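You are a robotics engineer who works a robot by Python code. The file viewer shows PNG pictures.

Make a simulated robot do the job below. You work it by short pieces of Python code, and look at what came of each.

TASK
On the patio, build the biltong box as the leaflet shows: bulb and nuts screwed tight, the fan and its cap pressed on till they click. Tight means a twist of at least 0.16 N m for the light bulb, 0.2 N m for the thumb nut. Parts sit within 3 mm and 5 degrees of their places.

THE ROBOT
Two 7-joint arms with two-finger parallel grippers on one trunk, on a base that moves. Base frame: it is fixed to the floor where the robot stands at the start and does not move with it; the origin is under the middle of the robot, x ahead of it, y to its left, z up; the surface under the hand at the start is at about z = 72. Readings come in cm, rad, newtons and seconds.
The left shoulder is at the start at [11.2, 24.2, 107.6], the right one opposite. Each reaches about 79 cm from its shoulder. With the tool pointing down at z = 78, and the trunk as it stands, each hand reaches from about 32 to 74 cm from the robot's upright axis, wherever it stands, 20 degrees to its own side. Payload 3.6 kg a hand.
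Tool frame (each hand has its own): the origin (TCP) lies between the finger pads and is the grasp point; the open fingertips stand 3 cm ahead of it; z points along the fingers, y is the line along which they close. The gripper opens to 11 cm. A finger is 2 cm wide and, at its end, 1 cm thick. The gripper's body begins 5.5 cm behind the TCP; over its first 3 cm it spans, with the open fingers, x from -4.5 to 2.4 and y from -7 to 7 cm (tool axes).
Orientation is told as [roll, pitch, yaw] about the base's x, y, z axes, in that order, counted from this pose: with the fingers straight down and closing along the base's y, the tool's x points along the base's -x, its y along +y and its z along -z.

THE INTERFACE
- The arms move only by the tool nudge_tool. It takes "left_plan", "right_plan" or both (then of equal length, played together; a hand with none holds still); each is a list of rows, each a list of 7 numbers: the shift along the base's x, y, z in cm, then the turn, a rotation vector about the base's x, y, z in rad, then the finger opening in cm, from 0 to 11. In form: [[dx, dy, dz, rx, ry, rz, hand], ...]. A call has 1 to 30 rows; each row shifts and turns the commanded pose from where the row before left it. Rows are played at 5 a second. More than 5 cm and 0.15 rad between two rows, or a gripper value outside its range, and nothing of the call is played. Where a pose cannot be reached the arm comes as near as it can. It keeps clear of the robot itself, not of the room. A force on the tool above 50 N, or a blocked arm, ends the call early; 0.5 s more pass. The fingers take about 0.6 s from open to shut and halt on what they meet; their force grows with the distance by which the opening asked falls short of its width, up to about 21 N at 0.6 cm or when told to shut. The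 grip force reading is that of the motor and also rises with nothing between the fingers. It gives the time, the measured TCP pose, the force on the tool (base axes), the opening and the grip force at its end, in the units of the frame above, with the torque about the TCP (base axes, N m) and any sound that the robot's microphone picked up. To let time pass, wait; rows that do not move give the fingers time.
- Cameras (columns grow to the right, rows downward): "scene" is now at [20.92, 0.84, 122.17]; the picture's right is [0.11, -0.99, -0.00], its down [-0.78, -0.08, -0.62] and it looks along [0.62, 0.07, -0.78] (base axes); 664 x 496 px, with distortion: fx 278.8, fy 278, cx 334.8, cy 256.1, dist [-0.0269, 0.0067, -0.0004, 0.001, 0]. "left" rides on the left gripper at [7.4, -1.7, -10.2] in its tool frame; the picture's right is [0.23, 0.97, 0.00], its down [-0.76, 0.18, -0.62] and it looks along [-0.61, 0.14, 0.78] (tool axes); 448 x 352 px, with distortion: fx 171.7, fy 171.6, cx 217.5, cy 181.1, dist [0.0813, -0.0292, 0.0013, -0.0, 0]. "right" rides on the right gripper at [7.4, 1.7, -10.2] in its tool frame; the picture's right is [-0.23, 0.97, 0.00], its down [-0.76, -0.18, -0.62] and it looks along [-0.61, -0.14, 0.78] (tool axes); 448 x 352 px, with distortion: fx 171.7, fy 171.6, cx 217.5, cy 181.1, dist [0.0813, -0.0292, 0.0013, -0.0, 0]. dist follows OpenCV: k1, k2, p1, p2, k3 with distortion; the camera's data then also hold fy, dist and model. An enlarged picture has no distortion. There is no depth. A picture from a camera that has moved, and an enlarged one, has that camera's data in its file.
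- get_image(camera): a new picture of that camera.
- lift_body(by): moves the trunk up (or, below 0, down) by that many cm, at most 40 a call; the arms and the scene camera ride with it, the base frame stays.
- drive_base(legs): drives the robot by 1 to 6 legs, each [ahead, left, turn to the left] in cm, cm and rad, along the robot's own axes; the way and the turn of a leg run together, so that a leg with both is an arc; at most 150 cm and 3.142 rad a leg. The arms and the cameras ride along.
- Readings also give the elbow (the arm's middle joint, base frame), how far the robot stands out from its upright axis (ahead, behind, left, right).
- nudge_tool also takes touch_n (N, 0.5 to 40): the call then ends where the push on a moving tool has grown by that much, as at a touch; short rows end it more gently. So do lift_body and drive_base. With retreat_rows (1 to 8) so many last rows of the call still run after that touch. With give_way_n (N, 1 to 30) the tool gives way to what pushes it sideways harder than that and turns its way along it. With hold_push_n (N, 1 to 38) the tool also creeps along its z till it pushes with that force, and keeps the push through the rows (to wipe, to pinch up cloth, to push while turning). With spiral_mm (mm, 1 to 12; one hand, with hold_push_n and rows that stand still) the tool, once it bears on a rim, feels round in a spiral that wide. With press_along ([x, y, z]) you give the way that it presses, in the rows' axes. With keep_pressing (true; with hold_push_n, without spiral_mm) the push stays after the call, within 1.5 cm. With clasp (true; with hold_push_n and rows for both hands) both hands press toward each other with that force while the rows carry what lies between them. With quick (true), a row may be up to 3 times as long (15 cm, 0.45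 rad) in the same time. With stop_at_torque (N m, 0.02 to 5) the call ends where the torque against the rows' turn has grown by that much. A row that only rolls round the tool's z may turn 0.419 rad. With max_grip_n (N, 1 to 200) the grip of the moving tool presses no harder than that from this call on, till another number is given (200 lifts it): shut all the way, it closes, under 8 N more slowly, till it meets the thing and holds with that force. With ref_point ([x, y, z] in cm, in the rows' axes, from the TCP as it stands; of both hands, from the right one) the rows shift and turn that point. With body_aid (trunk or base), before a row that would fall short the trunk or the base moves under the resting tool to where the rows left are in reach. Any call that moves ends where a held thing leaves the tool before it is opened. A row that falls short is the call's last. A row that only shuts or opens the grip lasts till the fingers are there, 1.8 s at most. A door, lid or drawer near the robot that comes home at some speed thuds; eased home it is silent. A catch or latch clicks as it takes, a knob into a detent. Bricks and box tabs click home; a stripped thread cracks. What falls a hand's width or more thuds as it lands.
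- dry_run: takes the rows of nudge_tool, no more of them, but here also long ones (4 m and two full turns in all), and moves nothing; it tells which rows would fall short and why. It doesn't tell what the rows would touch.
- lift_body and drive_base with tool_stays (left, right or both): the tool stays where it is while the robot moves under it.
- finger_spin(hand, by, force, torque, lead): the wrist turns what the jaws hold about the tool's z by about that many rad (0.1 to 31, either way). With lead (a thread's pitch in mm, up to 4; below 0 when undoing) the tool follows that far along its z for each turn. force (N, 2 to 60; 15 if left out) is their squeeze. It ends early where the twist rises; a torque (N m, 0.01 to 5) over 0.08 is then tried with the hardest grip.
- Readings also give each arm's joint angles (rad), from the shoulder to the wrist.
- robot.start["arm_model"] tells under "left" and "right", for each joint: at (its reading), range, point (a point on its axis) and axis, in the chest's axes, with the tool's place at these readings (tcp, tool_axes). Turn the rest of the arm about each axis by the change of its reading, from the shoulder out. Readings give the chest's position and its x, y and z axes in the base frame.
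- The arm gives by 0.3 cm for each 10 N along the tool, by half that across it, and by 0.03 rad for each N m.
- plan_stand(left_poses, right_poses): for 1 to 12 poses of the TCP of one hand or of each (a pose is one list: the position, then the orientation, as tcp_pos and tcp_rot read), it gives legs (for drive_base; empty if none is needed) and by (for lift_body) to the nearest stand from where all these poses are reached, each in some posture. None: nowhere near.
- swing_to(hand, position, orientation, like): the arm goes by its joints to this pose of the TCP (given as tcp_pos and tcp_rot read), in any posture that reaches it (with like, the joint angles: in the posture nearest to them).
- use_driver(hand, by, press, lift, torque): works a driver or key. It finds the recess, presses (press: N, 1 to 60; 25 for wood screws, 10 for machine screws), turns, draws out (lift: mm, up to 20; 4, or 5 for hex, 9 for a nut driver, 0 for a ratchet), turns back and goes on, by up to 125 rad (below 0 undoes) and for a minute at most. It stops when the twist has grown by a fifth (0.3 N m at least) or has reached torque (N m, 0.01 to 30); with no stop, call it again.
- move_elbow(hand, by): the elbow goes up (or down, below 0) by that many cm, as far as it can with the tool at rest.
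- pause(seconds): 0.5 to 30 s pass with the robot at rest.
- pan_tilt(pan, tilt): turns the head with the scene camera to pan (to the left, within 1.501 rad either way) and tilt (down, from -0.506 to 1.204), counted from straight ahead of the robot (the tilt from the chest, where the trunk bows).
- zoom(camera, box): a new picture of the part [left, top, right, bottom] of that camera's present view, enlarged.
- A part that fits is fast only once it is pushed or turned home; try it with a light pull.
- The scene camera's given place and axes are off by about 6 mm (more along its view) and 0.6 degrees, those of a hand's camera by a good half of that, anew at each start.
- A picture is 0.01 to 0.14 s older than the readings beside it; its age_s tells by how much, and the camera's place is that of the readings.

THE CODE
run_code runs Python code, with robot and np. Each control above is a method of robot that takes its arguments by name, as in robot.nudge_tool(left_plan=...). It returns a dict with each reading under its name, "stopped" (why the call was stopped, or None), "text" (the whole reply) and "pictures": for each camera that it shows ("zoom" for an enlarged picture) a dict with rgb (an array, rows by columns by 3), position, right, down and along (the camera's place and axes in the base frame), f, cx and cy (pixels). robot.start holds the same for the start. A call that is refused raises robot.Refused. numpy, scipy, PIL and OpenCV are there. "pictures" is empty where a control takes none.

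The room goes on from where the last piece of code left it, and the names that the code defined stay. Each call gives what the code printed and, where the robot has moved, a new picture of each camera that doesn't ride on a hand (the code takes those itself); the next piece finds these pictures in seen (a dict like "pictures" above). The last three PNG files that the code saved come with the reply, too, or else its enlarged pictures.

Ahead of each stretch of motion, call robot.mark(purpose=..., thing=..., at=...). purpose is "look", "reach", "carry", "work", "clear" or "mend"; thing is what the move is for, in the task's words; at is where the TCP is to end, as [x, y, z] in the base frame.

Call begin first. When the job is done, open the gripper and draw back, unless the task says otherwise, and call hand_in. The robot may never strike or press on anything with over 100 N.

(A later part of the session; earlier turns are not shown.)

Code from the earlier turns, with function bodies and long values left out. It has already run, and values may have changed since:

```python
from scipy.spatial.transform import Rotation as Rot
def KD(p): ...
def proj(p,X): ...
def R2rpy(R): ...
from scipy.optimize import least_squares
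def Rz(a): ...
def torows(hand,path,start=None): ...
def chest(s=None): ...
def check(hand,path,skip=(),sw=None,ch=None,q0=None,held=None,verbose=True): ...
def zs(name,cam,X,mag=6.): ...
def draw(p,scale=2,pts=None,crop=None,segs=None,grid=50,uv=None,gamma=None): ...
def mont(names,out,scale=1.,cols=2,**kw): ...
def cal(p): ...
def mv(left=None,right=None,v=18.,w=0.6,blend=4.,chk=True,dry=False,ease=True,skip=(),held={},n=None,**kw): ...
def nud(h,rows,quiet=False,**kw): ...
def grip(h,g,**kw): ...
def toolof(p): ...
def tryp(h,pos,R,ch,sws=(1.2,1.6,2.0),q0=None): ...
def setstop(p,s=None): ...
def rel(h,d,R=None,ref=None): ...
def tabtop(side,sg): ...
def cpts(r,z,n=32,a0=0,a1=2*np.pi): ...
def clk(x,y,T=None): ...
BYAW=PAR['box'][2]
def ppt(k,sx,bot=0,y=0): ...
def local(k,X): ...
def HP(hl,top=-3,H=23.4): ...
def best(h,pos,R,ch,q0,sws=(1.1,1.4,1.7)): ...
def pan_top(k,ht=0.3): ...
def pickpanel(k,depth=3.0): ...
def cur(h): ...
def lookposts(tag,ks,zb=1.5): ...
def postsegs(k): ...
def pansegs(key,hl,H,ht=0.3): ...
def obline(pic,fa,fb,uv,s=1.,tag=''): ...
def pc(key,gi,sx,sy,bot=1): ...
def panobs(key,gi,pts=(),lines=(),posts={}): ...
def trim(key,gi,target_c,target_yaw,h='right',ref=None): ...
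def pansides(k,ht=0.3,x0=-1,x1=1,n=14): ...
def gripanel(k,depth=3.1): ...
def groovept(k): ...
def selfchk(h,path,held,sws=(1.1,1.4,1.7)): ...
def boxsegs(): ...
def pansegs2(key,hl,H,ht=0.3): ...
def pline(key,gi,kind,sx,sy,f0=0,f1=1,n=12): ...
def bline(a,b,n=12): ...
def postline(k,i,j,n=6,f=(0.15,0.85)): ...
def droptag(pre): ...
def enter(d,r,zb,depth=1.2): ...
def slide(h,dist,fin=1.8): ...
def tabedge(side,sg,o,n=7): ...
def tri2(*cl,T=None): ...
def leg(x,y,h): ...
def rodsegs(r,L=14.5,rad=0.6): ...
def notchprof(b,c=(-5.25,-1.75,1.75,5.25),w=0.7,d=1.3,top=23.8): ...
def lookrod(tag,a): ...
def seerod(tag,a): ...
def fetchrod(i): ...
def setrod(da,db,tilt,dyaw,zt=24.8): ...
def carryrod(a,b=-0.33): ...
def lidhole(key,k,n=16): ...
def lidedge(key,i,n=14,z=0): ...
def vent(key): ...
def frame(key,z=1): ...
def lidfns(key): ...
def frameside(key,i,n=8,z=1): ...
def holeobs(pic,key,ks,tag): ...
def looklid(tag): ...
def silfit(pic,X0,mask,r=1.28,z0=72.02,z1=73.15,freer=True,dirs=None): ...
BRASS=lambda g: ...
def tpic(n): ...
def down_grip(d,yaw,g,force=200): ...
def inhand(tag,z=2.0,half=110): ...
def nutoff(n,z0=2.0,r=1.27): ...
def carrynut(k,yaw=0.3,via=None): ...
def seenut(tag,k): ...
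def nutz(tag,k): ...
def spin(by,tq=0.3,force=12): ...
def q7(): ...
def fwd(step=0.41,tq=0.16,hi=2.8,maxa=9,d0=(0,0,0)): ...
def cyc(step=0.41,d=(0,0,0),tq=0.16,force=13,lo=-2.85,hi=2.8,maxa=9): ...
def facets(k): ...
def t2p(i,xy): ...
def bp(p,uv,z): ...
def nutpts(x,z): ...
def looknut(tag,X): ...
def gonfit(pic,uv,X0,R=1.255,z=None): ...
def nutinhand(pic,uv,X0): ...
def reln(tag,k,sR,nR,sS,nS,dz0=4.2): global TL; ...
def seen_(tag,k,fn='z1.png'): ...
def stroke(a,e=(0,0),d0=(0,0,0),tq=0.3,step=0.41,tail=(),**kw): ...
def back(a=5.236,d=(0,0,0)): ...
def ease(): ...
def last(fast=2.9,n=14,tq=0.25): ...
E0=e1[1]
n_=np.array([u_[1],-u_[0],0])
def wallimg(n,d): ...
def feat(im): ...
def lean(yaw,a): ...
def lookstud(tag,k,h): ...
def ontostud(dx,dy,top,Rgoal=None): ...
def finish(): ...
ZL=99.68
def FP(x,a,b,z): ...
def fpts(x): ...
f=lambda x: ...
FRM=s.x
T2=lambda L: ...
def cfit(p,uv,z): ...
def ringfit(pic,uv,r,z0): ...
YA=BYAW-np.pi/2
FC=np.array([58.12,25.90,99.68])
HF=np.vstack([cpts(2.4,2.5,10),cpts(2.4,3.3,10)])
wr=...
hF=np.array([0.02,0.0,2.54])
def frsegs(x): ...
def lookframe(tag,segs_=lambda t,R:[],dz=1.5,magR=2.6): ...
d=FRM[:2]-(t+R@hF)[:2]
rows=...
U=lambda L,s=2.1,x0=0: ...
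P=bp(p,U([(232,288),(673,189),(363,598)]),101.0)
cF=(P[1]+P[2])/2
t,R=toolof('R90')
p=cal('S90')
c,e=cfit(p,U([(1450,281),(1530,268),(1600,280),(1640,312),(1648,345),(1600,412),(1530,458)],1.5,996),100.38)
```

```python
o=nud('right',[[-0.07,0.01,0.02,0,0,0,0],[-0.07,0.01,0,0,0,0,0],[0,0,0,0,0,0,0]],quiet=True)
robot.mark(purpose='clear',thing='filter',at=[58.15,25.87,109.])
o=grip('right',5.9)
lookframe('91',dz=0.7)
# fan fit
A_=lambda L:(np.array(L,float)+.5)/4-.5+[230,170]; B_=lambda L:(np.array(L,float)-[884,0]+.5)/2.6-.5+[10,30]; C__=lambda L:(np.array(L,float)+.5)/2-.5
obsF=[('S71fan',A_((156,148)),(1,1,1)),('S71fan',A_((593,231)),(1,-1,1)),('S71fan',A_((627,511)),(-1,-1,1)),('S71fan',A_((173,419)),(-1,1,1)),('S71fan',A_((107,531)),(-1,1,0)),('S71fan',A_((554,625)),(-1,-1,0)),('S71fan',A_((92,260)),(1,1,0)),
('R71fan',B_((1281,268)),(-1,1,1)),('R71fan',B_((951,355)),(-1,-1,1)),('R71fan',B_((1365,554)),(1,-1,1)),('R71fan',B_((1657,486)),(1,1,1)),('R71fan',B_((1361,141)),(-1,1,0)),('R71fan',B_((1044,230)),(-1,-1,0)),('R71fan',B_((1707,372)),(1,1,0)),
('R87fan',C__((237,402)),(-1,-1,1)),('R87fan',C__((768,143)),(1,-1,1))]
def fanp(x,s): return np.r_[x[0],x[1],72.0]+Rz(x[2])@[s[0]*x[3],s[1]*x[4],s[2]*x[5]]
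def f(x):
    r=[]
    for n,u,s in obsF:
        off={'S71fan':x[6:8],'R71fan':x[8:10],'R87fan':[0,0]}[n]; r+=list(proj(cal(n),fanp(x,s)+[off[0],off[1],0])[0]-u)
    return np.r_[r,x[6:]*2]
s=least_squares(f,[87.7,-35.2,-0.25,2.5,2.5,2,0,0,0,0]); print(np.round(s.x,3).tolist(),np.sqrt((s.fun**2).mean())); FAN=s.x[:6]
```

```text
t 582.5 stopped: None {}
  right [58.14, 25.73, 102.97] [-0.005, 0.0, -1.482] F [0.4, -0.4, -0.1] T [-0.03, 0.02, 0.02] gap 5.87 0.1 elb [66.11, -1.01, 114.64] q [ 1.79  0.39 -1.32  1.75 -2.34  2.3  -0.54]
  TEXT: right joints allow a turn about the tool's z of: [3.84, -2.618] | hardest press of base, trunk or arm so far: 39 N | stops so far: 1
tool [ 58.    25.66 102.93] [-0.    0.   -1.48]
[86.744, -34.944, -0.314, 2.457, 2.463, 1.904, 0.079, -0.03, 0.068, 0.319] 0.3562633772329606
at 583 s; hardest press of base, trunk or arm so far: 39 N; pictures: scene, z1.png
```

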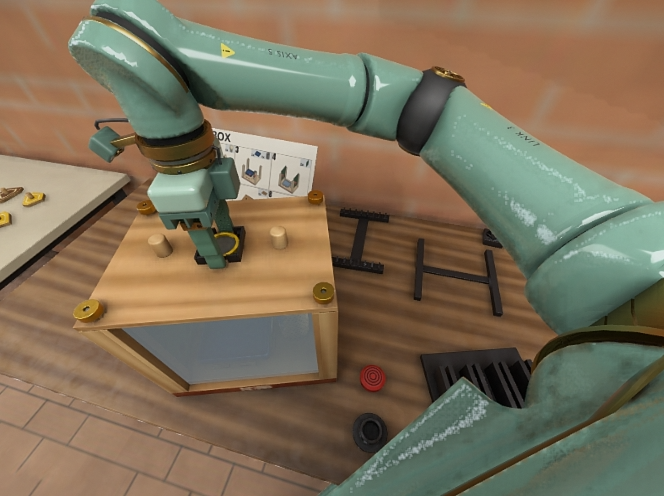

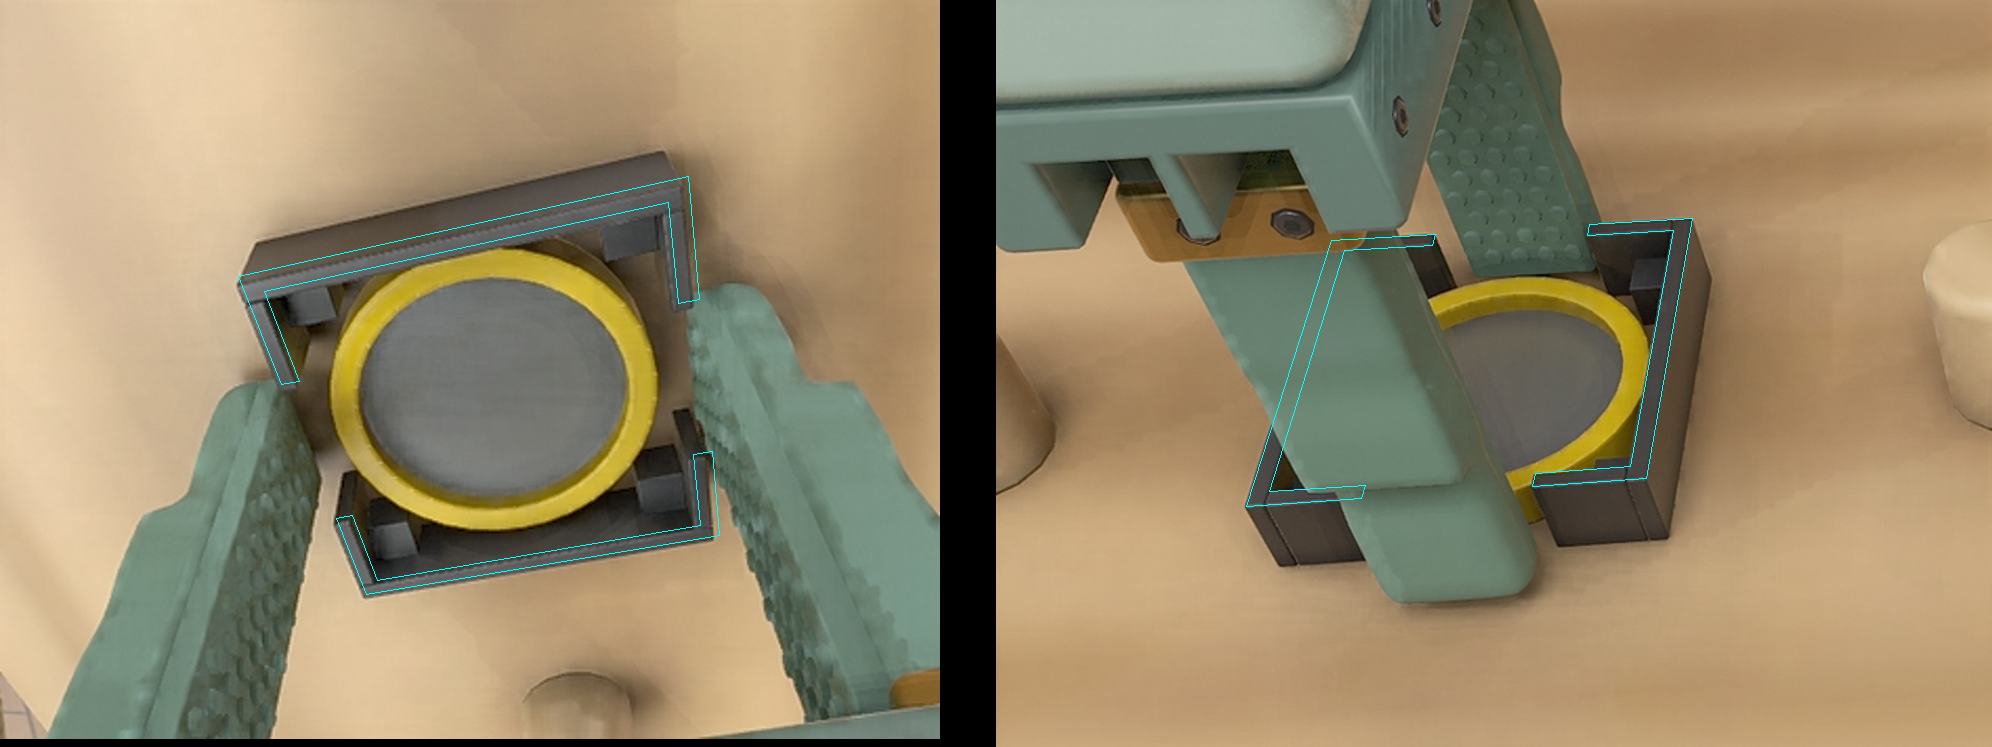

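```python
p=cal('R91'); P=bp(p,U([(238,286),(680,186),(715,538),(364,598)]),101.0); cF=P.mean(0)
c,e=cfit(p,U([(330,390),(350,318),(400,270),(500,248),(590,272),(642,322),(658,380),(635,462),(570,513),(495,530),(410,512),(352,460)]),100.38); print(cF,c,c[:2]-cF[:2])
print('fan to wall',1.8-(np.r_[FAN[:2],72]-E0)@n_)
ch=chest()
for a,yaw in [(0.0,FAN[2]),(0.2,FAN[2]),(0.3,FAN[2]),(0.4,FAN[2]),(0.5,FAN[2])]:
    R_=lean(yaw,a); X=np.r_[FAN[:2],73.3]-R_@[0,0,2.3]
    print(a); tryp('right',X,R_,ch,sws=(1.4,1.7,2.0,2.3),q0=[1.2,1.4,-1.5,.9,-1.8,1.1,-2.7])
    Q=check('right',[(X,R_,6.5)],q0=[1.2,1.4,-1.5,.9,-1.8,1.1,-2.7],sw=1.9)
```

```text
[ 58.09  25.78 101.  ] [58.03 25.75  2.42] [-0.06 -0.03]
fan to wall 6.30282645477586
0.0
  right [ 86.74 -34.94  75.6 ] sw 1.4 err 0.470 [ 0.82  1.14 -0.58  0.51 -2.28  1.56 -3.  ] minmargin 0.00 elb [ 60.06 -27.05 102.75]
  right [ 86.74 -34.94  75.6 ] sw 1.7 err 0.422 [ 0.95  1.19 -0.99  0.51 -1.95  1.46 -3.  ] minmargin 0.00 elb [ 60.43 -27.28 104.1 ]
  right [ 86.74 -34.94  75.6 ] sw 2.0 err 0.402 [ 1.14  1.21 -1.46  0.51 -1.62  1.36 -3.  ] minmargin 0.00 elb [ 60.99 -27.12 105.41]
  right [ 86.74 -34.94  75.6 ] sw 2.3 err 0.413 [ 1.34  1.2  -1.94  0.51 -1.29  1.28 -3.  ] minmargin 0.00 elb [ 61.67 -26.59 106.54]
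right 1 rows; ik err 0.405 margin [1.9  1.36 1.27 0.48 1.13 1.47 0.  ] {'fingers': (5.0, 'wall', 0), 'body': (1.4, 'wall', 0), 'cam': (11.5, 'wall', 0), 'wrist': (0.4, 'wall', 0), 'forearm': (1.4, 'wall', 0), 'upper': (20.8, 'nutFR', 0)}
0.2
  right [ 86.31 -34.8   75.55] sw 1.4 err 0.146 [ 0.23  1.18 -0.04  0.97 -2.35  1.37 -3.  ] minmargin 0.00 elb [ 54.73 -32.12 101.41]
  right [ 86.31 -34.8   75.55] sw 1.7 err 0.043 [ 0.32  1.32 -0.4   0.97 -2.05  1.2  -3.  ] minmargin 0.00 elb [ 55.74 -32.7  104.62]
  right [ 86.31 -34.8   75.55] sw 2.0 err 0.000 [ 0.78  1.42 -1.12  0.97 -1.74  1.02 -2.99] minmargin 0.02 elb [ 57.17 -32.37 107.71]
  right [ 86.31 -34.8   75.55] sw 2.3 err 0.000 [ 1.63  1.4  -2.23  0.97 -1.39  0.86 -2.99] minmargin 0.01 elb [ 58.88 -31.14 110.4 ]
right 1 rows; ik err 0.000 margin [1.71 1.18 1.75 0.94 1.02 1.78 0.  ] {'fingers': (4.9, 'wall', 0), 'body': (3.1, 'wall', 0), 'cam': (13.5, 'wall', 0), 'wrist': (3.4, 'wall', 0), 'forearm': (5.5, 'wall', 0), 'upper': (20.8, 'nutFR', 0)}
0.3
  right [ 86.1  -34.73  75.5 ] sw 1.4 err 0.021 [ 0.03  1.16  0.13  1.11 -2.41  1.27 -3.  ] minmargin 0.00 elb [ 52.72 -33.38 100.82]
  right [ 86.1  -34.73  75.5 ] sw 1.7 err 0.000 [ 0.03  1.31 -0.13  1.11 -2.14  1.09 -2.89] minmargin 0.11 elb [ 53.96 -34.11 104.54]
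  right [ 86.1  -34.73  75.5 ] sw 2.0 err 0.000 [ 0.38  1.45 -0.73  1.11 -1.85  0.9  -2.8 ] minmargin 0.20 elb [ 55.7  -33.76 108.11]
  right [ 86.1  -34.73  75.5 ] sw 2.3 err 0.000 [ 1.8   1.46 -2.41  1.11 -1.52  0.7  -2.77] minmargin 0.16 elb [ 57.77 -32.37 111.22]
right 1 rows; ik err 0.000 margin [1.33 1.15 2.13 1.08 0.92 1.9  0.18] {'fingers': (4.8, 'wall', 0), 'body': (3.9, 'wall', 0), 'cam': (14.4, 'wall', 0), 'wrist': (5.0, 'wall', 0), 'forearm': (7.6, 'wall', 0), 'upper': (20.8, 'nutFR', 0)}
0.4
  right [ 85.89 -34.67  75.42] sw 1.4 err 0.000 [-0.11  1.13  0.24  1.22 -2.48  1.18 -2.9 ] minmargin 0.10 elb [ 50.9  -34.26 100.2 ]
  right [ 85.89 -34.67  75.42] sw 1.7 err 0.000 [-0.18  1.29  0.06  1.22 -2.24  0.99 -2.74] minmargin 0.26 elb [ 52.38 -35.13 104.28]
  right [ 85.89 -34.67  75.42] sw 2.0 err 0.000 [-0.08  1.46 -0.28  1.22 -2.    0.79 -2.6 ] minmargin 0.40 elb [ 54.4  -34.81 108.21]
  right [ 85.89 -34.67  75.42] sw 2.3 err 1.868 [ 2.97  1.53 -2.57  1.4  -1.64  0.81 -2.79] minmargin 0.00 elb [ 56.04 -33.95 114.92]
right 1 rows; ik err 0.000 margin [0.99 1.16 2.44 1.19 0.78 2.01 0.36] {'fingers': (4.8, 'wall', 0), 'body': (4.8, 'wall', 0), 'cam': (15.3, 'wall', 0), 'wrist': (6.4, 'wall', 0), 'forearm': (9.6, 'wall', 0), 'upper': (20.8, 'nutFR', 0)}
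0.5
  right [ 85.7  -34.6   75.32] sw 1.4 err 0.000 [-0.2   1.09  0.32  1.31 -2.57  1.08 -2.78] minmargin 0.22 elb [ 49.26 -34.85  99.54]
  right [ 85.7  -34.6   75.32] sw 1.7 err 0.000 [-0.32  1.26  0.18  1.31 -2.38  0.9  -2.58] minmargin 0.42 elb [ 50.95 -35.86 103.88]
  right [ 85.7  -34.6   75.32] sw 2.0 err 0.000 [-0.39  1.43  0.01  1.31 -2.2   0.71 -2.38] minmargin 0.62 elb [ 53.25 -35.59 108.05]
  right [ 85.7  -34.6   75.32] sw 2.3 err 1.813 [ 2.97  1.55 -2.57  1.21 -1.67  0.73 -2.8 ] minmargin 0.00 elb [ 55.9  -34.1  114.41]
right 1 rows; ik err 0.000 margin [0.78 1.19 2.49 1.2  0.6  2.09 0.56] {'fingers': (4.8, 'wall', 0), 'body': (5.7, 'wall', 0), 'cam': (16.0, 'wall', 0), 'wrist': (7.9, 'wall', 0), 'forearm': (11.5, 'wall', 0), 'upper': (20.8, 'nutFR', 0)}
at 583 s; hardest press of base, trunk or arm so far: 39 N; pictures: none, as the robot has not moved
```

```python
AF=0.37; RF=lean(FAN[2],AF); ax=RF@[0,0,1]
GF=np.r_[FAN[:2],73.2]+ax*(0.6/-ax[2])-ax*3.0; print(GF)
t,R=cur('right')
wr=[([t[0],t[1],110],None,5.9),([66,2,110],-1.1,6.2),(GF-ax*15,RF,6.6),(GF-ax*6,RF,6.6)]
p_=mv(right=wr,v=22,w=0.68,blend=5,dry=True)['right']
RP=lean(YA,AF); TPl=FC+[0,0,0.78+3.42]-Rz(YA-FAN[2])@(np.r_[FAN[:2],0]-np.r_[GF[:2],0])
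pp=[p_[i] for i in range(2,len(p_),3)]+[p_[-1],(GF,RF,6.6),(GF-ax*6,RF,0),(np.array([68,-2,111.]),lean(-1.0,AF),0),(TPl+[0,-5,7],RP,0),(TPl,RP,0)]
print(robot.dry_run(right_plan=torows('right',pp,(*cur('right'),0)))['text'])
tryp('right',TPl,RP,chest(),sws=(1.4,1.7,2.0)); tryp('right',TPl,lean(BYAW,AF),chest(),sws=(1.4,1.7,2.0),q0=[1.8,.4,-1.3,1.7,-2.3,2.3,-2])
```

```text
[ 85.93 -34.68  75.4 ]
right 22 rows; ik err 0.041 margin [0.21 0.59 0.   0.38 0.33 0.38 0.1 ] {'fingers': (0.0, 'frame', 0), 'body': (6.7, 'wall', 21), 'cam': (9.7, 'knob1', 0), 'wrist': (7.9, 'wall', 21), 'forearm': (11.0, 'wall', 21), 'upper': (13.2, 'nutBR', 0)}
every row is in reach
every row is in reach
  right [ 58.04  26.75 103.88] sw 1.4 err 0.496 [ 1.8   0.14 -1.34  1.43 -2.86  2.86 -1.55] minmargin 0.00 elb [ 62.74   6.17 114.8 ]
  right [ 58.04  26.75 103.88] sw 1.7 err 0.000 [ 1.99  0.17 -1.6   1.42 -2.35  2.6  -0.86] minmargin 0.26 elb [ 62.56   5.15 119.84]
  right [ 58.04  26.75 103.88] sw 2.0 err 0.000 [ 2.17  0.14 -1.86  1.42 -1.89  2.24 -0.67] minmargin 0.54 elb [ 60.91   5.02 124.74]
  right [ 58.04  26.75 103.88] sw 1.4 err 0.096 [ 1.77  0.3  -1.3   1.88 -2.86  2.66 -2.27] minmargin 0.00 elb [ 64.96   1.8  114.07]
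  right [ 58.04  26.75 103.88] sw 1.7 err 0.000 [ 2.01  0.33 -1.56  1.88 -2.42  2.18 -1.88] minmargin 0.44 elb [ 64.54   0.47 120.6 ]
  right [ 58.04  26.75 103.88] sw 2.0 err 0.000 [ 2.26  0.3  -1.83  1.88 -2.06  1.81 -1.68] minmargin 0.63 elb [ 62.31  -0.06 126.91]
at 583 s; hardest press of base, trunk or arm so far: 39 N; pictures: scene
```

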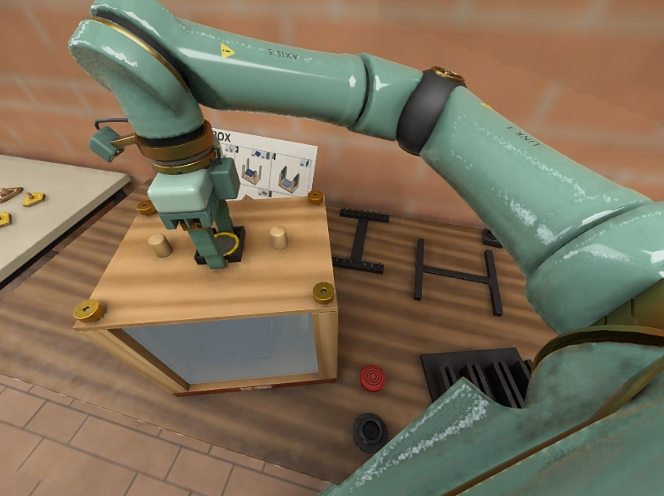

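```python
robot.mark(purpose='reach',thing='fan',at=list(map(float,GF)))
o=mv(right=wr,v=22,w=0.68,blend=4,chk=False)
zs('R92','right',[*FAN[:2],73],3.5); setstop('R92'); zs('S92','scene',[*FAN[:2],75],6); setstop('S92'); zs('S92fr','scene',FC+[0,0,.5],6); setstop('S92fr')
def fansegs(x,z0=72.0):
    q=[(1,1),(1,-1),(-1,-1),(-1,1),(1,1)]
    return [np.array([fanp(x,(a,b,h)) for a,b in q])+[0,0,z0-72] for h in(0,1)]
mont([draw(cal('R92'),2.1,grid=0,gamma=.65,segs=fansegs(FAN)),draw(cal('S92'),1.5,grid=0,gamma=.65)],'z1.png'); print(toolof('R92')[0])
draw(cal('S92fr'),1.5,grid=0,gamma=.7).save('z2.png')
```

```text
t 587.5 stopped: None {}
  right [84.1, -34.02, 81.16] [0.0, -0.368, -0.31] F [0.3, 0.7, 0.0] T [-0.01, 0.02, 0.01] gap 6.56 0.1 elb [52.23, -37.1, 111.49] q [ 1.89  1.71 -2.14  1.43 -2.06  0.97 -2.63]
  TEXT: right joints allow a turn about the tool's z of: [5.76, -0.349] | hardest press of base, trunk or arm so far: 39 N | stops so far: 1
   true right [ 84.1  -34.04  81.14] [-0.001, -0.367, -0.311]
[ 84.1  -34.06  81.13]
at 588 s; hardest press of base, trunk or arm so far: 39 N; pictures: scene, z1.png, z2.png
```

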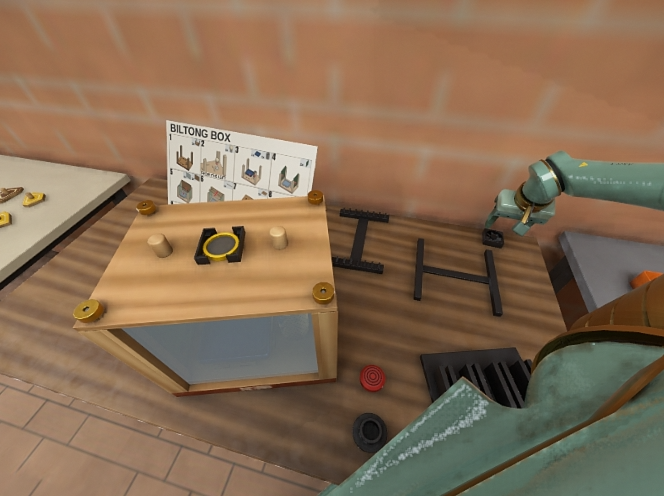

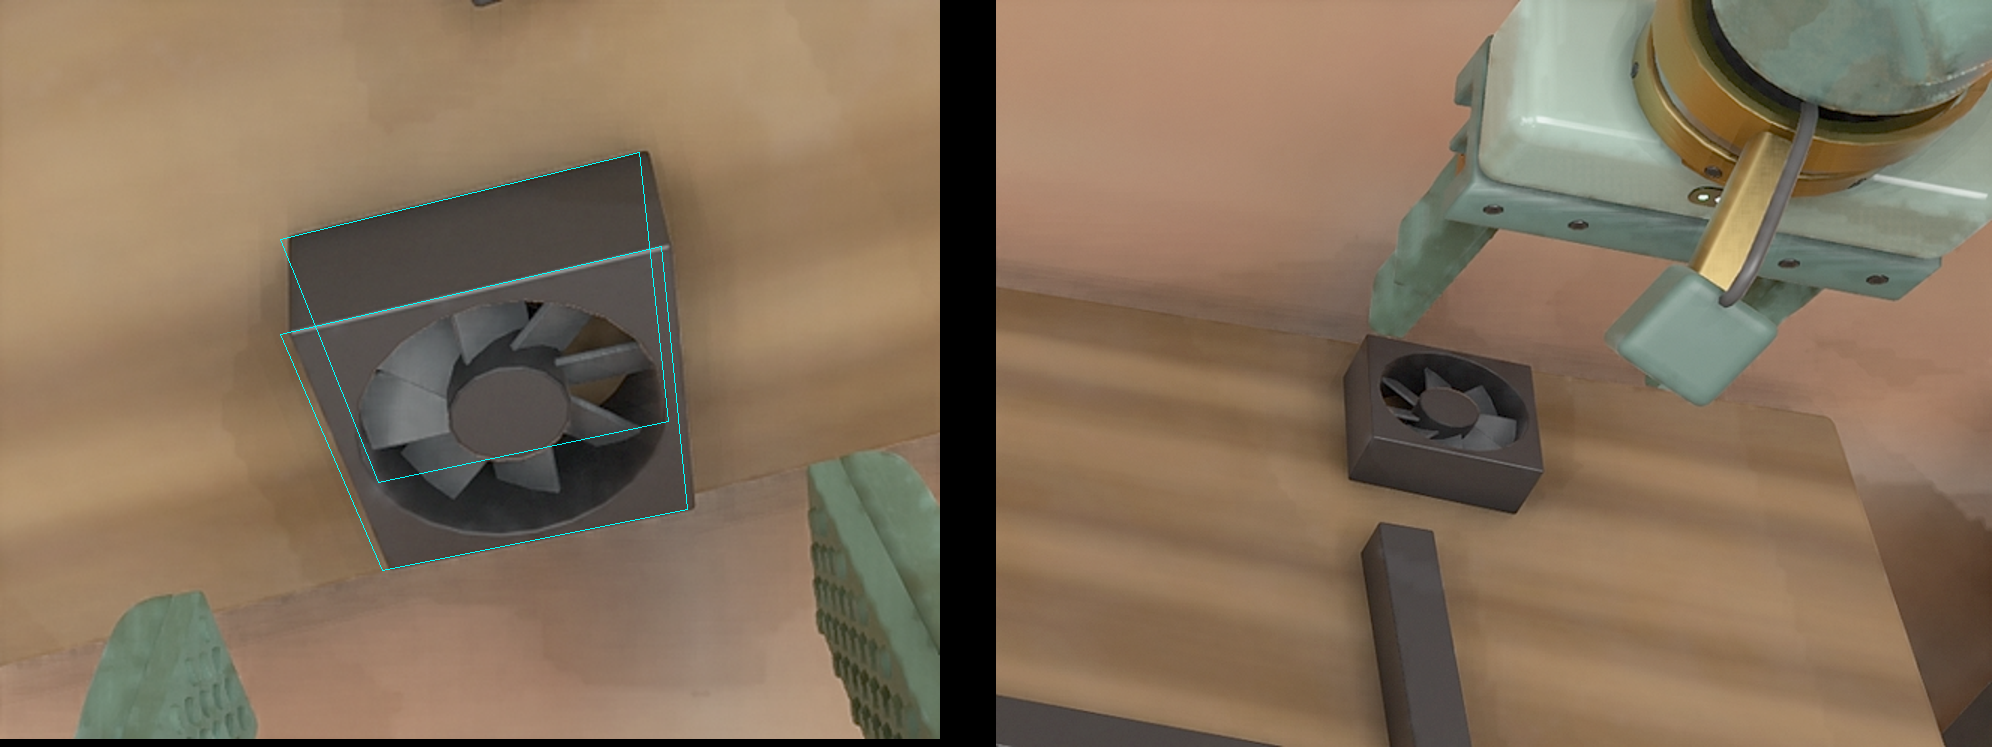

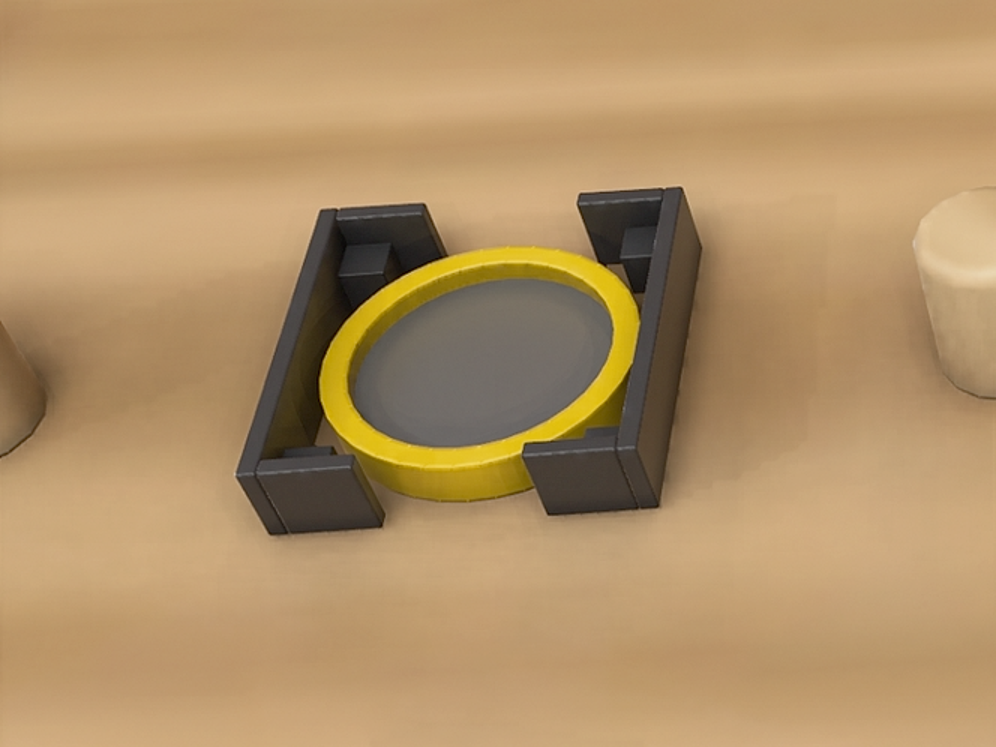

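```python
def fanfit(pic,pts,x0,z0=72.0,freez=False,tilt=False,sc=2.1,x00=0):
    p=cal(pic)
    def W(y,s): return np.r_[y[0],y[1],y[3]]+Rot.from_rotvec([y[4],y[5],0]).as_matrix()@Rz(y[2])@[s[0]*FS,s[1]*FS,s[2]*FH]
    f=lambda y:np.r_[np.concatenate([proj(p,W(y,s))[0]-U(u,sc,x00) for u,s in pts]),(y[3]-z0)*(0.01 if freez else 100),y[4:]*(0.1 if tilt else 3000)]
    s=least_squares(f,[x0[0],x0[1],x0[2],z0,0,0]); print(pic,np.round(s.x,3).tolist(),'rms %.2f'%np.sqrt((s.fun**2).mean())); return s.x
FS,FH=2.475,1.93
pts=[((287,335),(-1,-1,1)),((669,246),(-1,1,1)),((694,508),(1,1,1)),((387,571),(1,-1,1)),((288,238),(-1,-1,0)),((648,151),(-1,1,0))]
y=fanfit('R92',pts,FAN); fanfit('R92',pts,FAN,freez=True)
RF=lean(y[2],AF); ax=RF@[0,0,1]; GF=np.r_[y[:2],73.2]+ax*(0.6/-ax[2])-ax*3.0; d=GF-toolof('R92')[0]; print(d)
o=mv(right=[(rel('right',d*[0.5,0.55,0.5]),RF,6.5),(rel('right',d),RF,6.3)],v=9,chk=False)
o=grip('right',0,max_grip_n=200)
zs('R93','right',[*y[:2],73.2],2.4); setstop('R93'); draw(cal('R93'),2.1,grid=0,gamma=.65).save('z1.png'); print(toolof('R93')[0])
```

```text
R92 [86.79, -34.859, -0.314, 71.998, 0.0, 0.0] rms 0.53
R92 [86.839, -34.88, -0.314, 71.929, -0.0, 0.0] rms 0.41
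[ 1.88 -0.53 -5.73]
t 589.0 stopped: None {}
  right [85.85, -34.77, 75.38] [0.0, -0.369, -0.313] F [-0.9, 0.1, -0.2] T [0.04, -0.02, -0.01] gap 6.32 0.0 elb [56.54, -33.57, 111.23] q [ 1.74  1.5  -2.31  1.2  -1.71  0.64 -2.59]
  TEXT: right joints allow a turn about the tool's z of: [5.585, -0.349] | hardest press of base, trunk or arm so far: 39 N | stops so far: 1
   true right [ 85.91 -34.72  75.35] [-0.0, -0.368, -0.312]
t 590.3 stopped: None {}
  right [85.87, -34.63, 75.48] [0.004, -0.368, -0.314] F [0.1, 0.0, 2.0] T [-0.06, -0.02, 0.0] gap 4.89 21.4 elb [56.54, -33.57, 111.23] q [ 1.74  1.51 -2.31  1.19 -1.7   0.64 -2.6 ]
  TEXT: right joints allow a turn about the tool's z of: [5.585, -0.349] | hardest press of base, trunk or arm so far: 39 N | stops so far: 1
[ 85.87 -34.72  75.45]
at 590 s; hardest press of base, trunk or arm so far: 39 N; pictures: scene, z1.png
```

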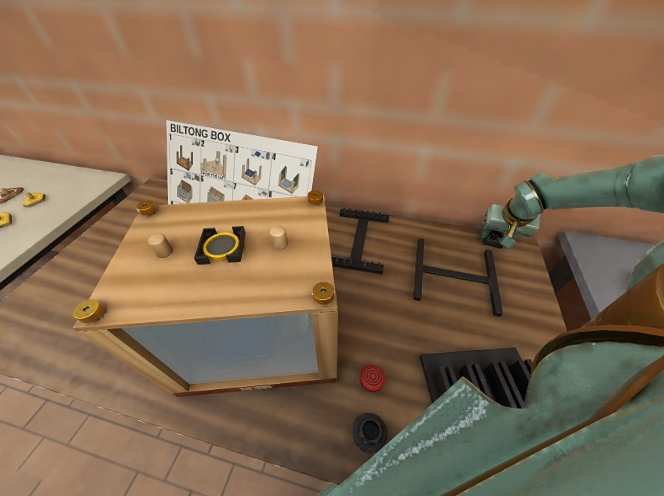

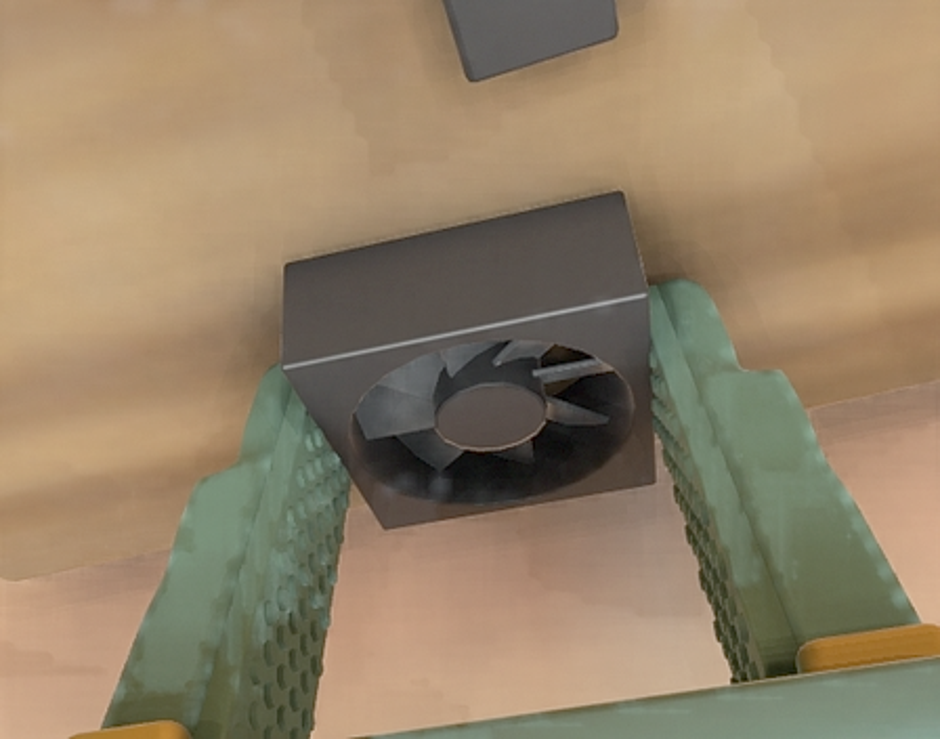

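```python
FS,FH=2.49,1.96
ptsH=[((281,368),(-1,-1,1)),((648,294),(-1,1,1)),((656,483),(1,1,1)),((386,530),(1,-1,1)),((285,264),(-1,-1,0)),((623,190),(-1,1,0))]
y=fanfit('R93',ptsH,FAN); y2=fanfit('R93',ptsH,FAN,freez=True); y3=fanfit('R93',ptsH,FAN,freez=True,tilt=True)
t,R=toolof('R93'); hFan=R.T@(np.r_[y2[:2],y2[3]]-t); RFan=R.T@Rz(y2[2]); print(hFan,R.T@(np.r_[y[:2],y[3]]-t))
RP=Rz(YA)@RFan.T; print(R2rpy(RP))
ZP=99.68+0.78
TPl=np.r_[FRM[:2],ZP]-RP@hFan; print(TPl)
HFn=np.array([hFan+RFan@[a*2.5,b*2.5,h*2] for a in(-1,0,1) for b in(-1,0,1) for h in(0,1)])
t,R=cur('right'); T_=TPl+[0,0,1.9]
wr=[(t+[-1.8,0.6,7],None,None),([69,-4,110],Rz(-0.9-y2[2])@R,None),([T_[0]+1,T_[1]-7,112],RP,None),([T_[0],T_[1],109.5],RP,None),(T_,RP,None)]
p_=mv(right=wr,held={'right':HFn},v=22,w=0.68,blend=5,dry=True)
```

```text
R93 [86.77, -34.995, -0.314, 71.994, 0.0, -0.0] rms 0.67
R93 [86.848, -35.03, -0.314, 71.911, 0.0, -0.0] rms 0.31
R93 [86.845, -35.015, -0.31, 71.915, 0.007, -0.001] rms 0.20
[ 0.31 -0.    3.67] [0.36 0.01 3.56]
[ 0.   -0.37 -1.48]
[ 58.05  26.89 104.  ]
right 23 rows; ik err 1.940 margin [0.   0.47 0.   0.   1.05 0.7  0.16] {'fingers': (1.7, 'frame', 22), 'body': (4.8, 'wall', 0), 'cam': (8.6, 'knob1', 22), 'wrist': (1.5, 'wall', 0), 'forearm': (6.0, 'wall', 0), 'upper': (17.7, 'nutFR', 22), 'held': (1.3, 'frame', 22)}
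every row is in reach
at 590 s; hardest press of base, trunk or arm so far: 39 N; pictures: scene
```

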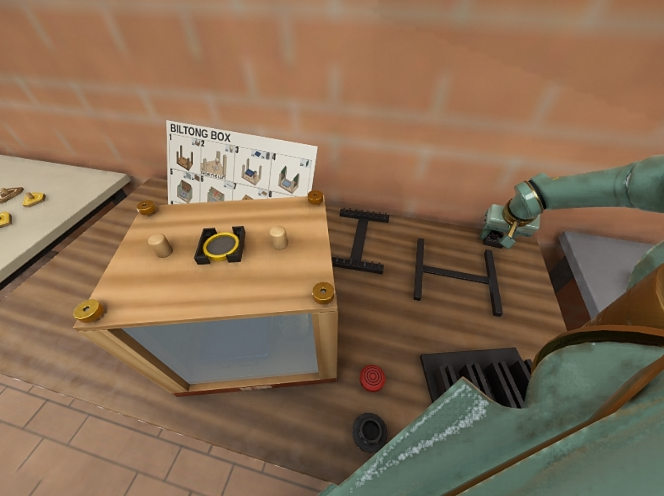

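```python
robot.mark(purpose='carry',thing='fan',at=list(map(float,TPl)))
o=mv(right=wr,held={'right':HFn},v=22,w=0.68,blend=5,chk=False)
def heldfan(t,R):
    q=[(1,1),(1,-1),(-1,-1),(-1,1),(1,1)]
    return [np.array([t+R@(hFan+RFan@[a*FS,b*FS,h*FH]) for a,b in q]) for h in(0,1)]
lookframe('94',heldfan,dz=2.0,magR=2.4)
lookframe_raw=mont([draw(cal('R94'),2.1,grid=0,gamma=.55),draw(cal('S94'),1.5,grid=0,gamma=.55)],'z2.png')
```

```text
t 595.2 stopped: None {}
  right [58.09, 27.08, 105.64] [0.007, -0.372, -1.488] F [-0.2, -0.4, -0.1] T [0.02, 0.04, 0.02] gap 4.89 20.7 elb [61.23, 5.14, 123.85] q [ 2.15  0.14 -1.76  1.4  -2.05  2.41 -0.77]
  TEXT: right joints allow a turn about the tool's z of: [4.014, -2.269] | hardest press of base, trunk or arm so far: 39 N | stops so far: 1
   true right [ 58.06  27.04 105.69] [0.007, -0.372, -1.487]
tool [ 58.03  27.   105.74] [ 0.01 -0.37 -1.49]
at 595 s; hardest press of base, trunk or arm so far: 39 N; pictures: scene, z1.png, z2.png
```

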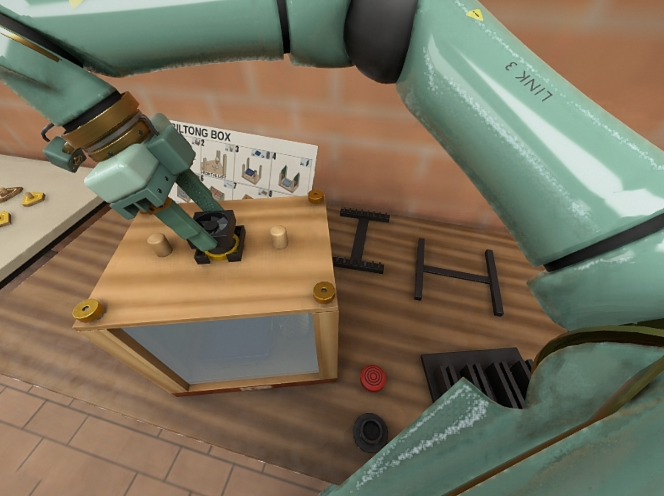

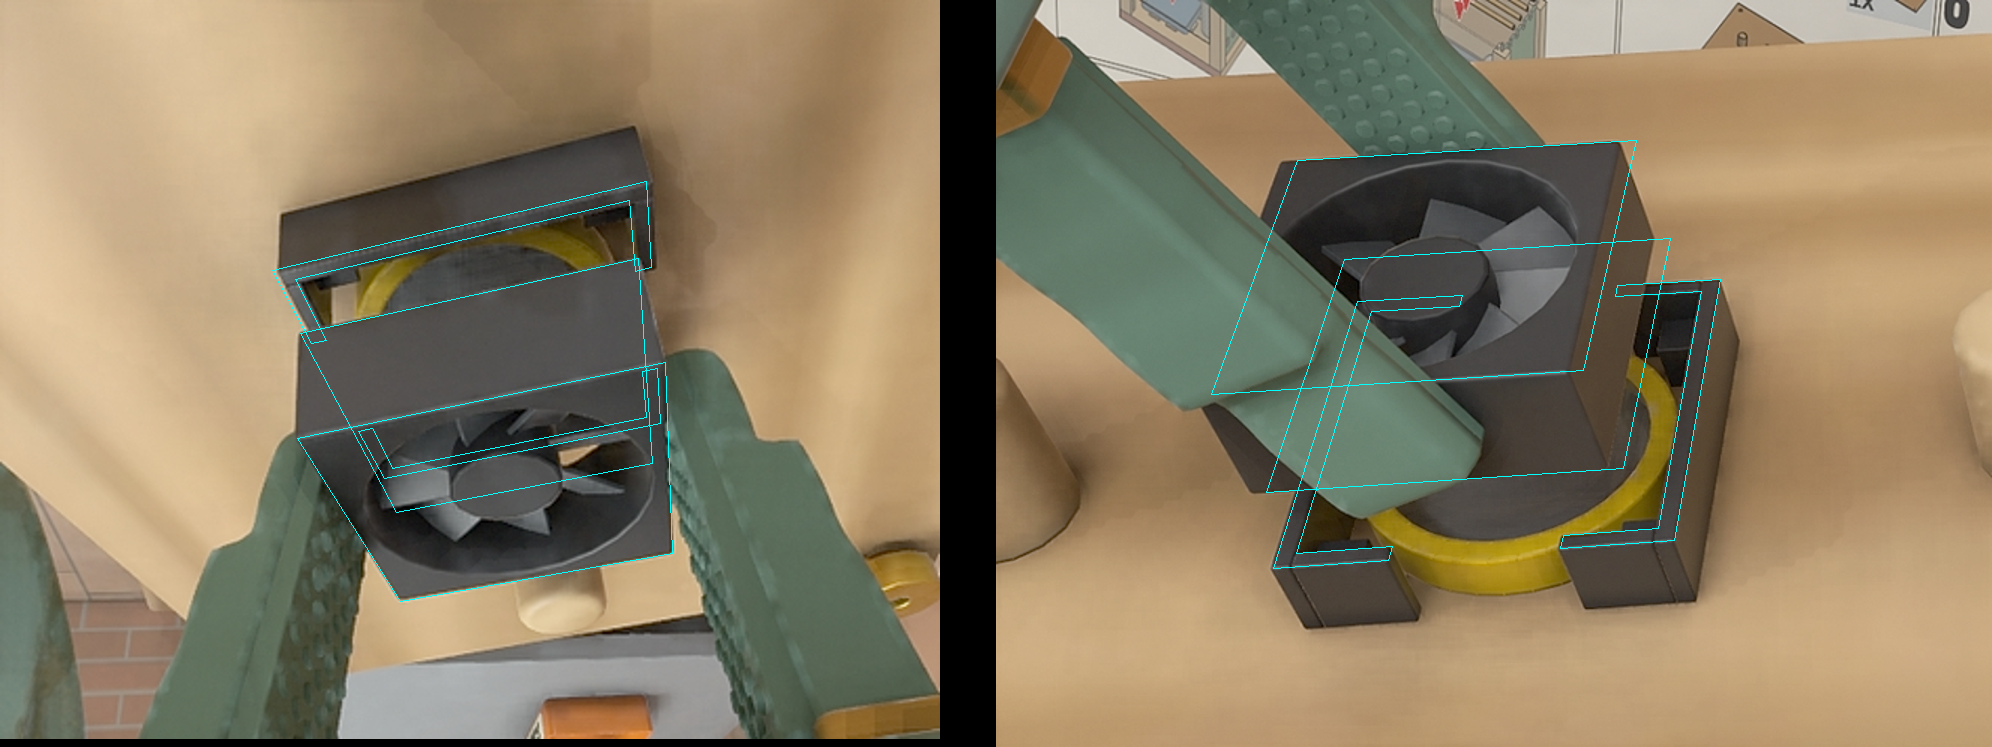

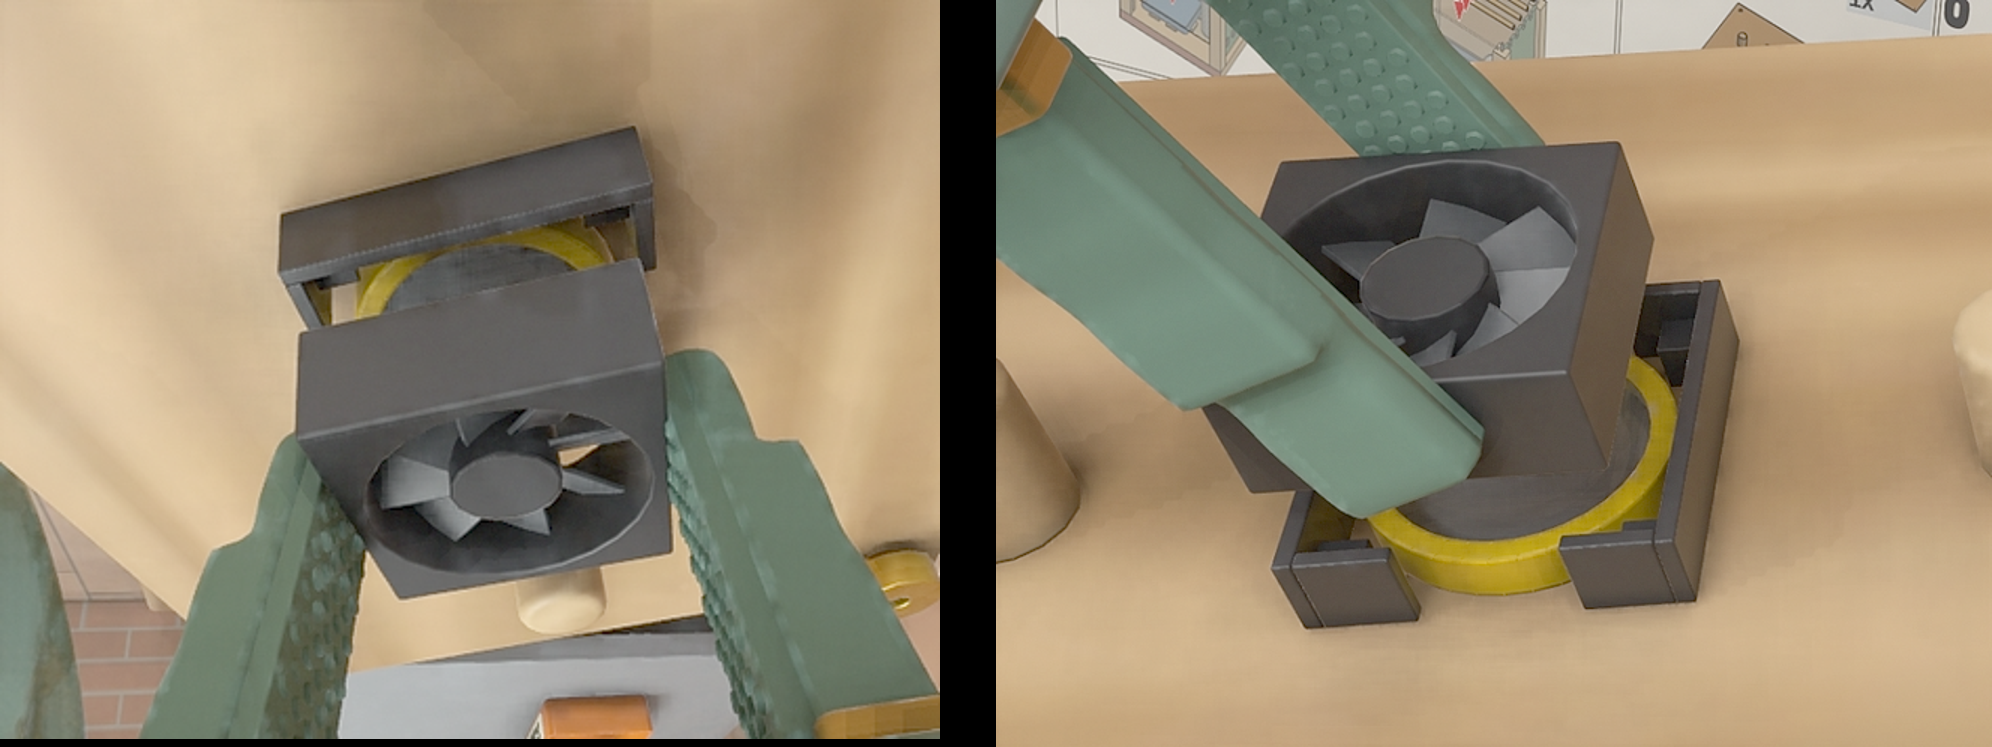

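```python
ha,hb,H_,g_,th=FRM[3:8]
frR=[((282,213),(-ha,hb,0)),((635,126),(ha,hb,0)),((277,272),(-ha,hb,H_)),((652,183),(ha,hb,H_))]
frS=[((1271,570),(-ha,hb,H_)),((1305,628),(-ha,hb,0)),((1419,619),(-ha,g_,0)),((1587,609),(-ha,-g_,0)),((1697,601),(-ha,-hb,0)),((1718,280),(ha,-hb,H_)),((1739,340),(ha,-hb,0)),((1560,549),(-ha,-g_,H_))]
faR=[((297,437),(-1,-1,1)),((665,361),(-1,1,1)),((672,552),(1,1,1)),((401,599),(1,-1,1)),((300,333),(-1,-1,0)),((640,257),(-1,1,0))]
faS=[((1281,162),(-1,1,1)),((1619,142),(1,1,1)),((1567,372),(1,-1,1)),((1653,238),(1,1,0)),((1609,468),(1,-1,0)),((1252,492),(-1,-1,0))]
def fanrel(tag,frR,frS,faR,faS):
    pR,pS=cal('R'+tag),cal('S'+tag)
    def W(y,s): return y[:3]+Rot.from_rotvec([y[3],y[4],0]).as_matrix()@Rz(y[5])@[s[0]*y[12],s[1]*y[12],s[2]*y[13]]
    def f(y):
        r=[proj(pR,FP(FRM,*a)+y[6:9])[0]-U(u) for u,a in frR]+[proj(pS,FP(FRM,*a)+y[9:12])[0]-U(u,1.5,996) for u,a in frS]
        r+=[proj(pR,W(y,s)+y[6:9])[0]-U(u) for u,s in faR]+[proj(pS,W(y,s)+y[9:12])[0]-U(u,1.5,996) for u,s in faS]
        return np.r_[np.concatenate(r),y[6:12]*3]
    s=least_squares(f,[58.1,25.9,102.3,0,0,YA,0,0,0,0,0,0,2.49,1.96]); y=s.x
    print('off',np.round(y[:2]-FRM[:2],3),'bottom over lid %.2f'%(y[2]-ZL),'tilt',np.round(y[3:5],3).tolist(),'dyaw %.3f'%(y[5]+np.pi/2-FRM[2]),'cams',y[6:12],'size',y[12:],'rms %.2f'%np.sqrt((s.fun**2).mean())); return y
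yf=fanrel('94',frR,frS,faR,faS); t,R=toolof('R94'); print('model',t+R@hFan-np.r_[FRM[:2],ZL])
```

```text
off [-0.07  0.27] bottom over lid 2.62 tilt [-0.003, -0.009] dyaw 0.001 cams [ 0.08 -0.04 -0.   -0.05 -0.01  0.03] size [2.47 1.92] rms 0.44
model [-0.01  0.09  2.52]
at 595 s; hardest press of base, trunk or arm so far: 39 N; pictures: none, as the robot has not moved
```

```python
o=nud('right',[[0.04,-0.15,-0.3,0.003,0.006,0,0],[0.03,-0.11,-0.5,0,0,0,0],[0,0,-0.28,0,0,0,0]],touch_n=3)
lookframe('95',dz=1.8,magR=2.4); mont([draw(cal('R95'),2.1,grid=0,gamma=.55),draw(cal('S95'),1.5,grid=0,gamma=.55)],'z1.png')
```

```text
t 596.2 stopped: None {}
  right [58.08, 26.75, 104.62] [-0.001, -0.362, -1.482] F [-0.5, 0.6, 0.0] T [0.02, -0.01, 0.0] gap 4.89 21.0 elb [62.07, 4.78, 123.17] q [ 2.12  0.16 -1.74  1.42 -2.05  2.38 -0.74]
  TEXT: right joints allow a turn about the tool's z of: [4.014, -2.269] | hardest press of base, trunk or arm so far: 39 N | stops so far: 1
tool [ 58.08  26.66 104.66] [-0.   -0.36 -1.48]
at 596 s; hardest press of base, trunk or arm so far: 39 N; pictures: scene, z1.png
```

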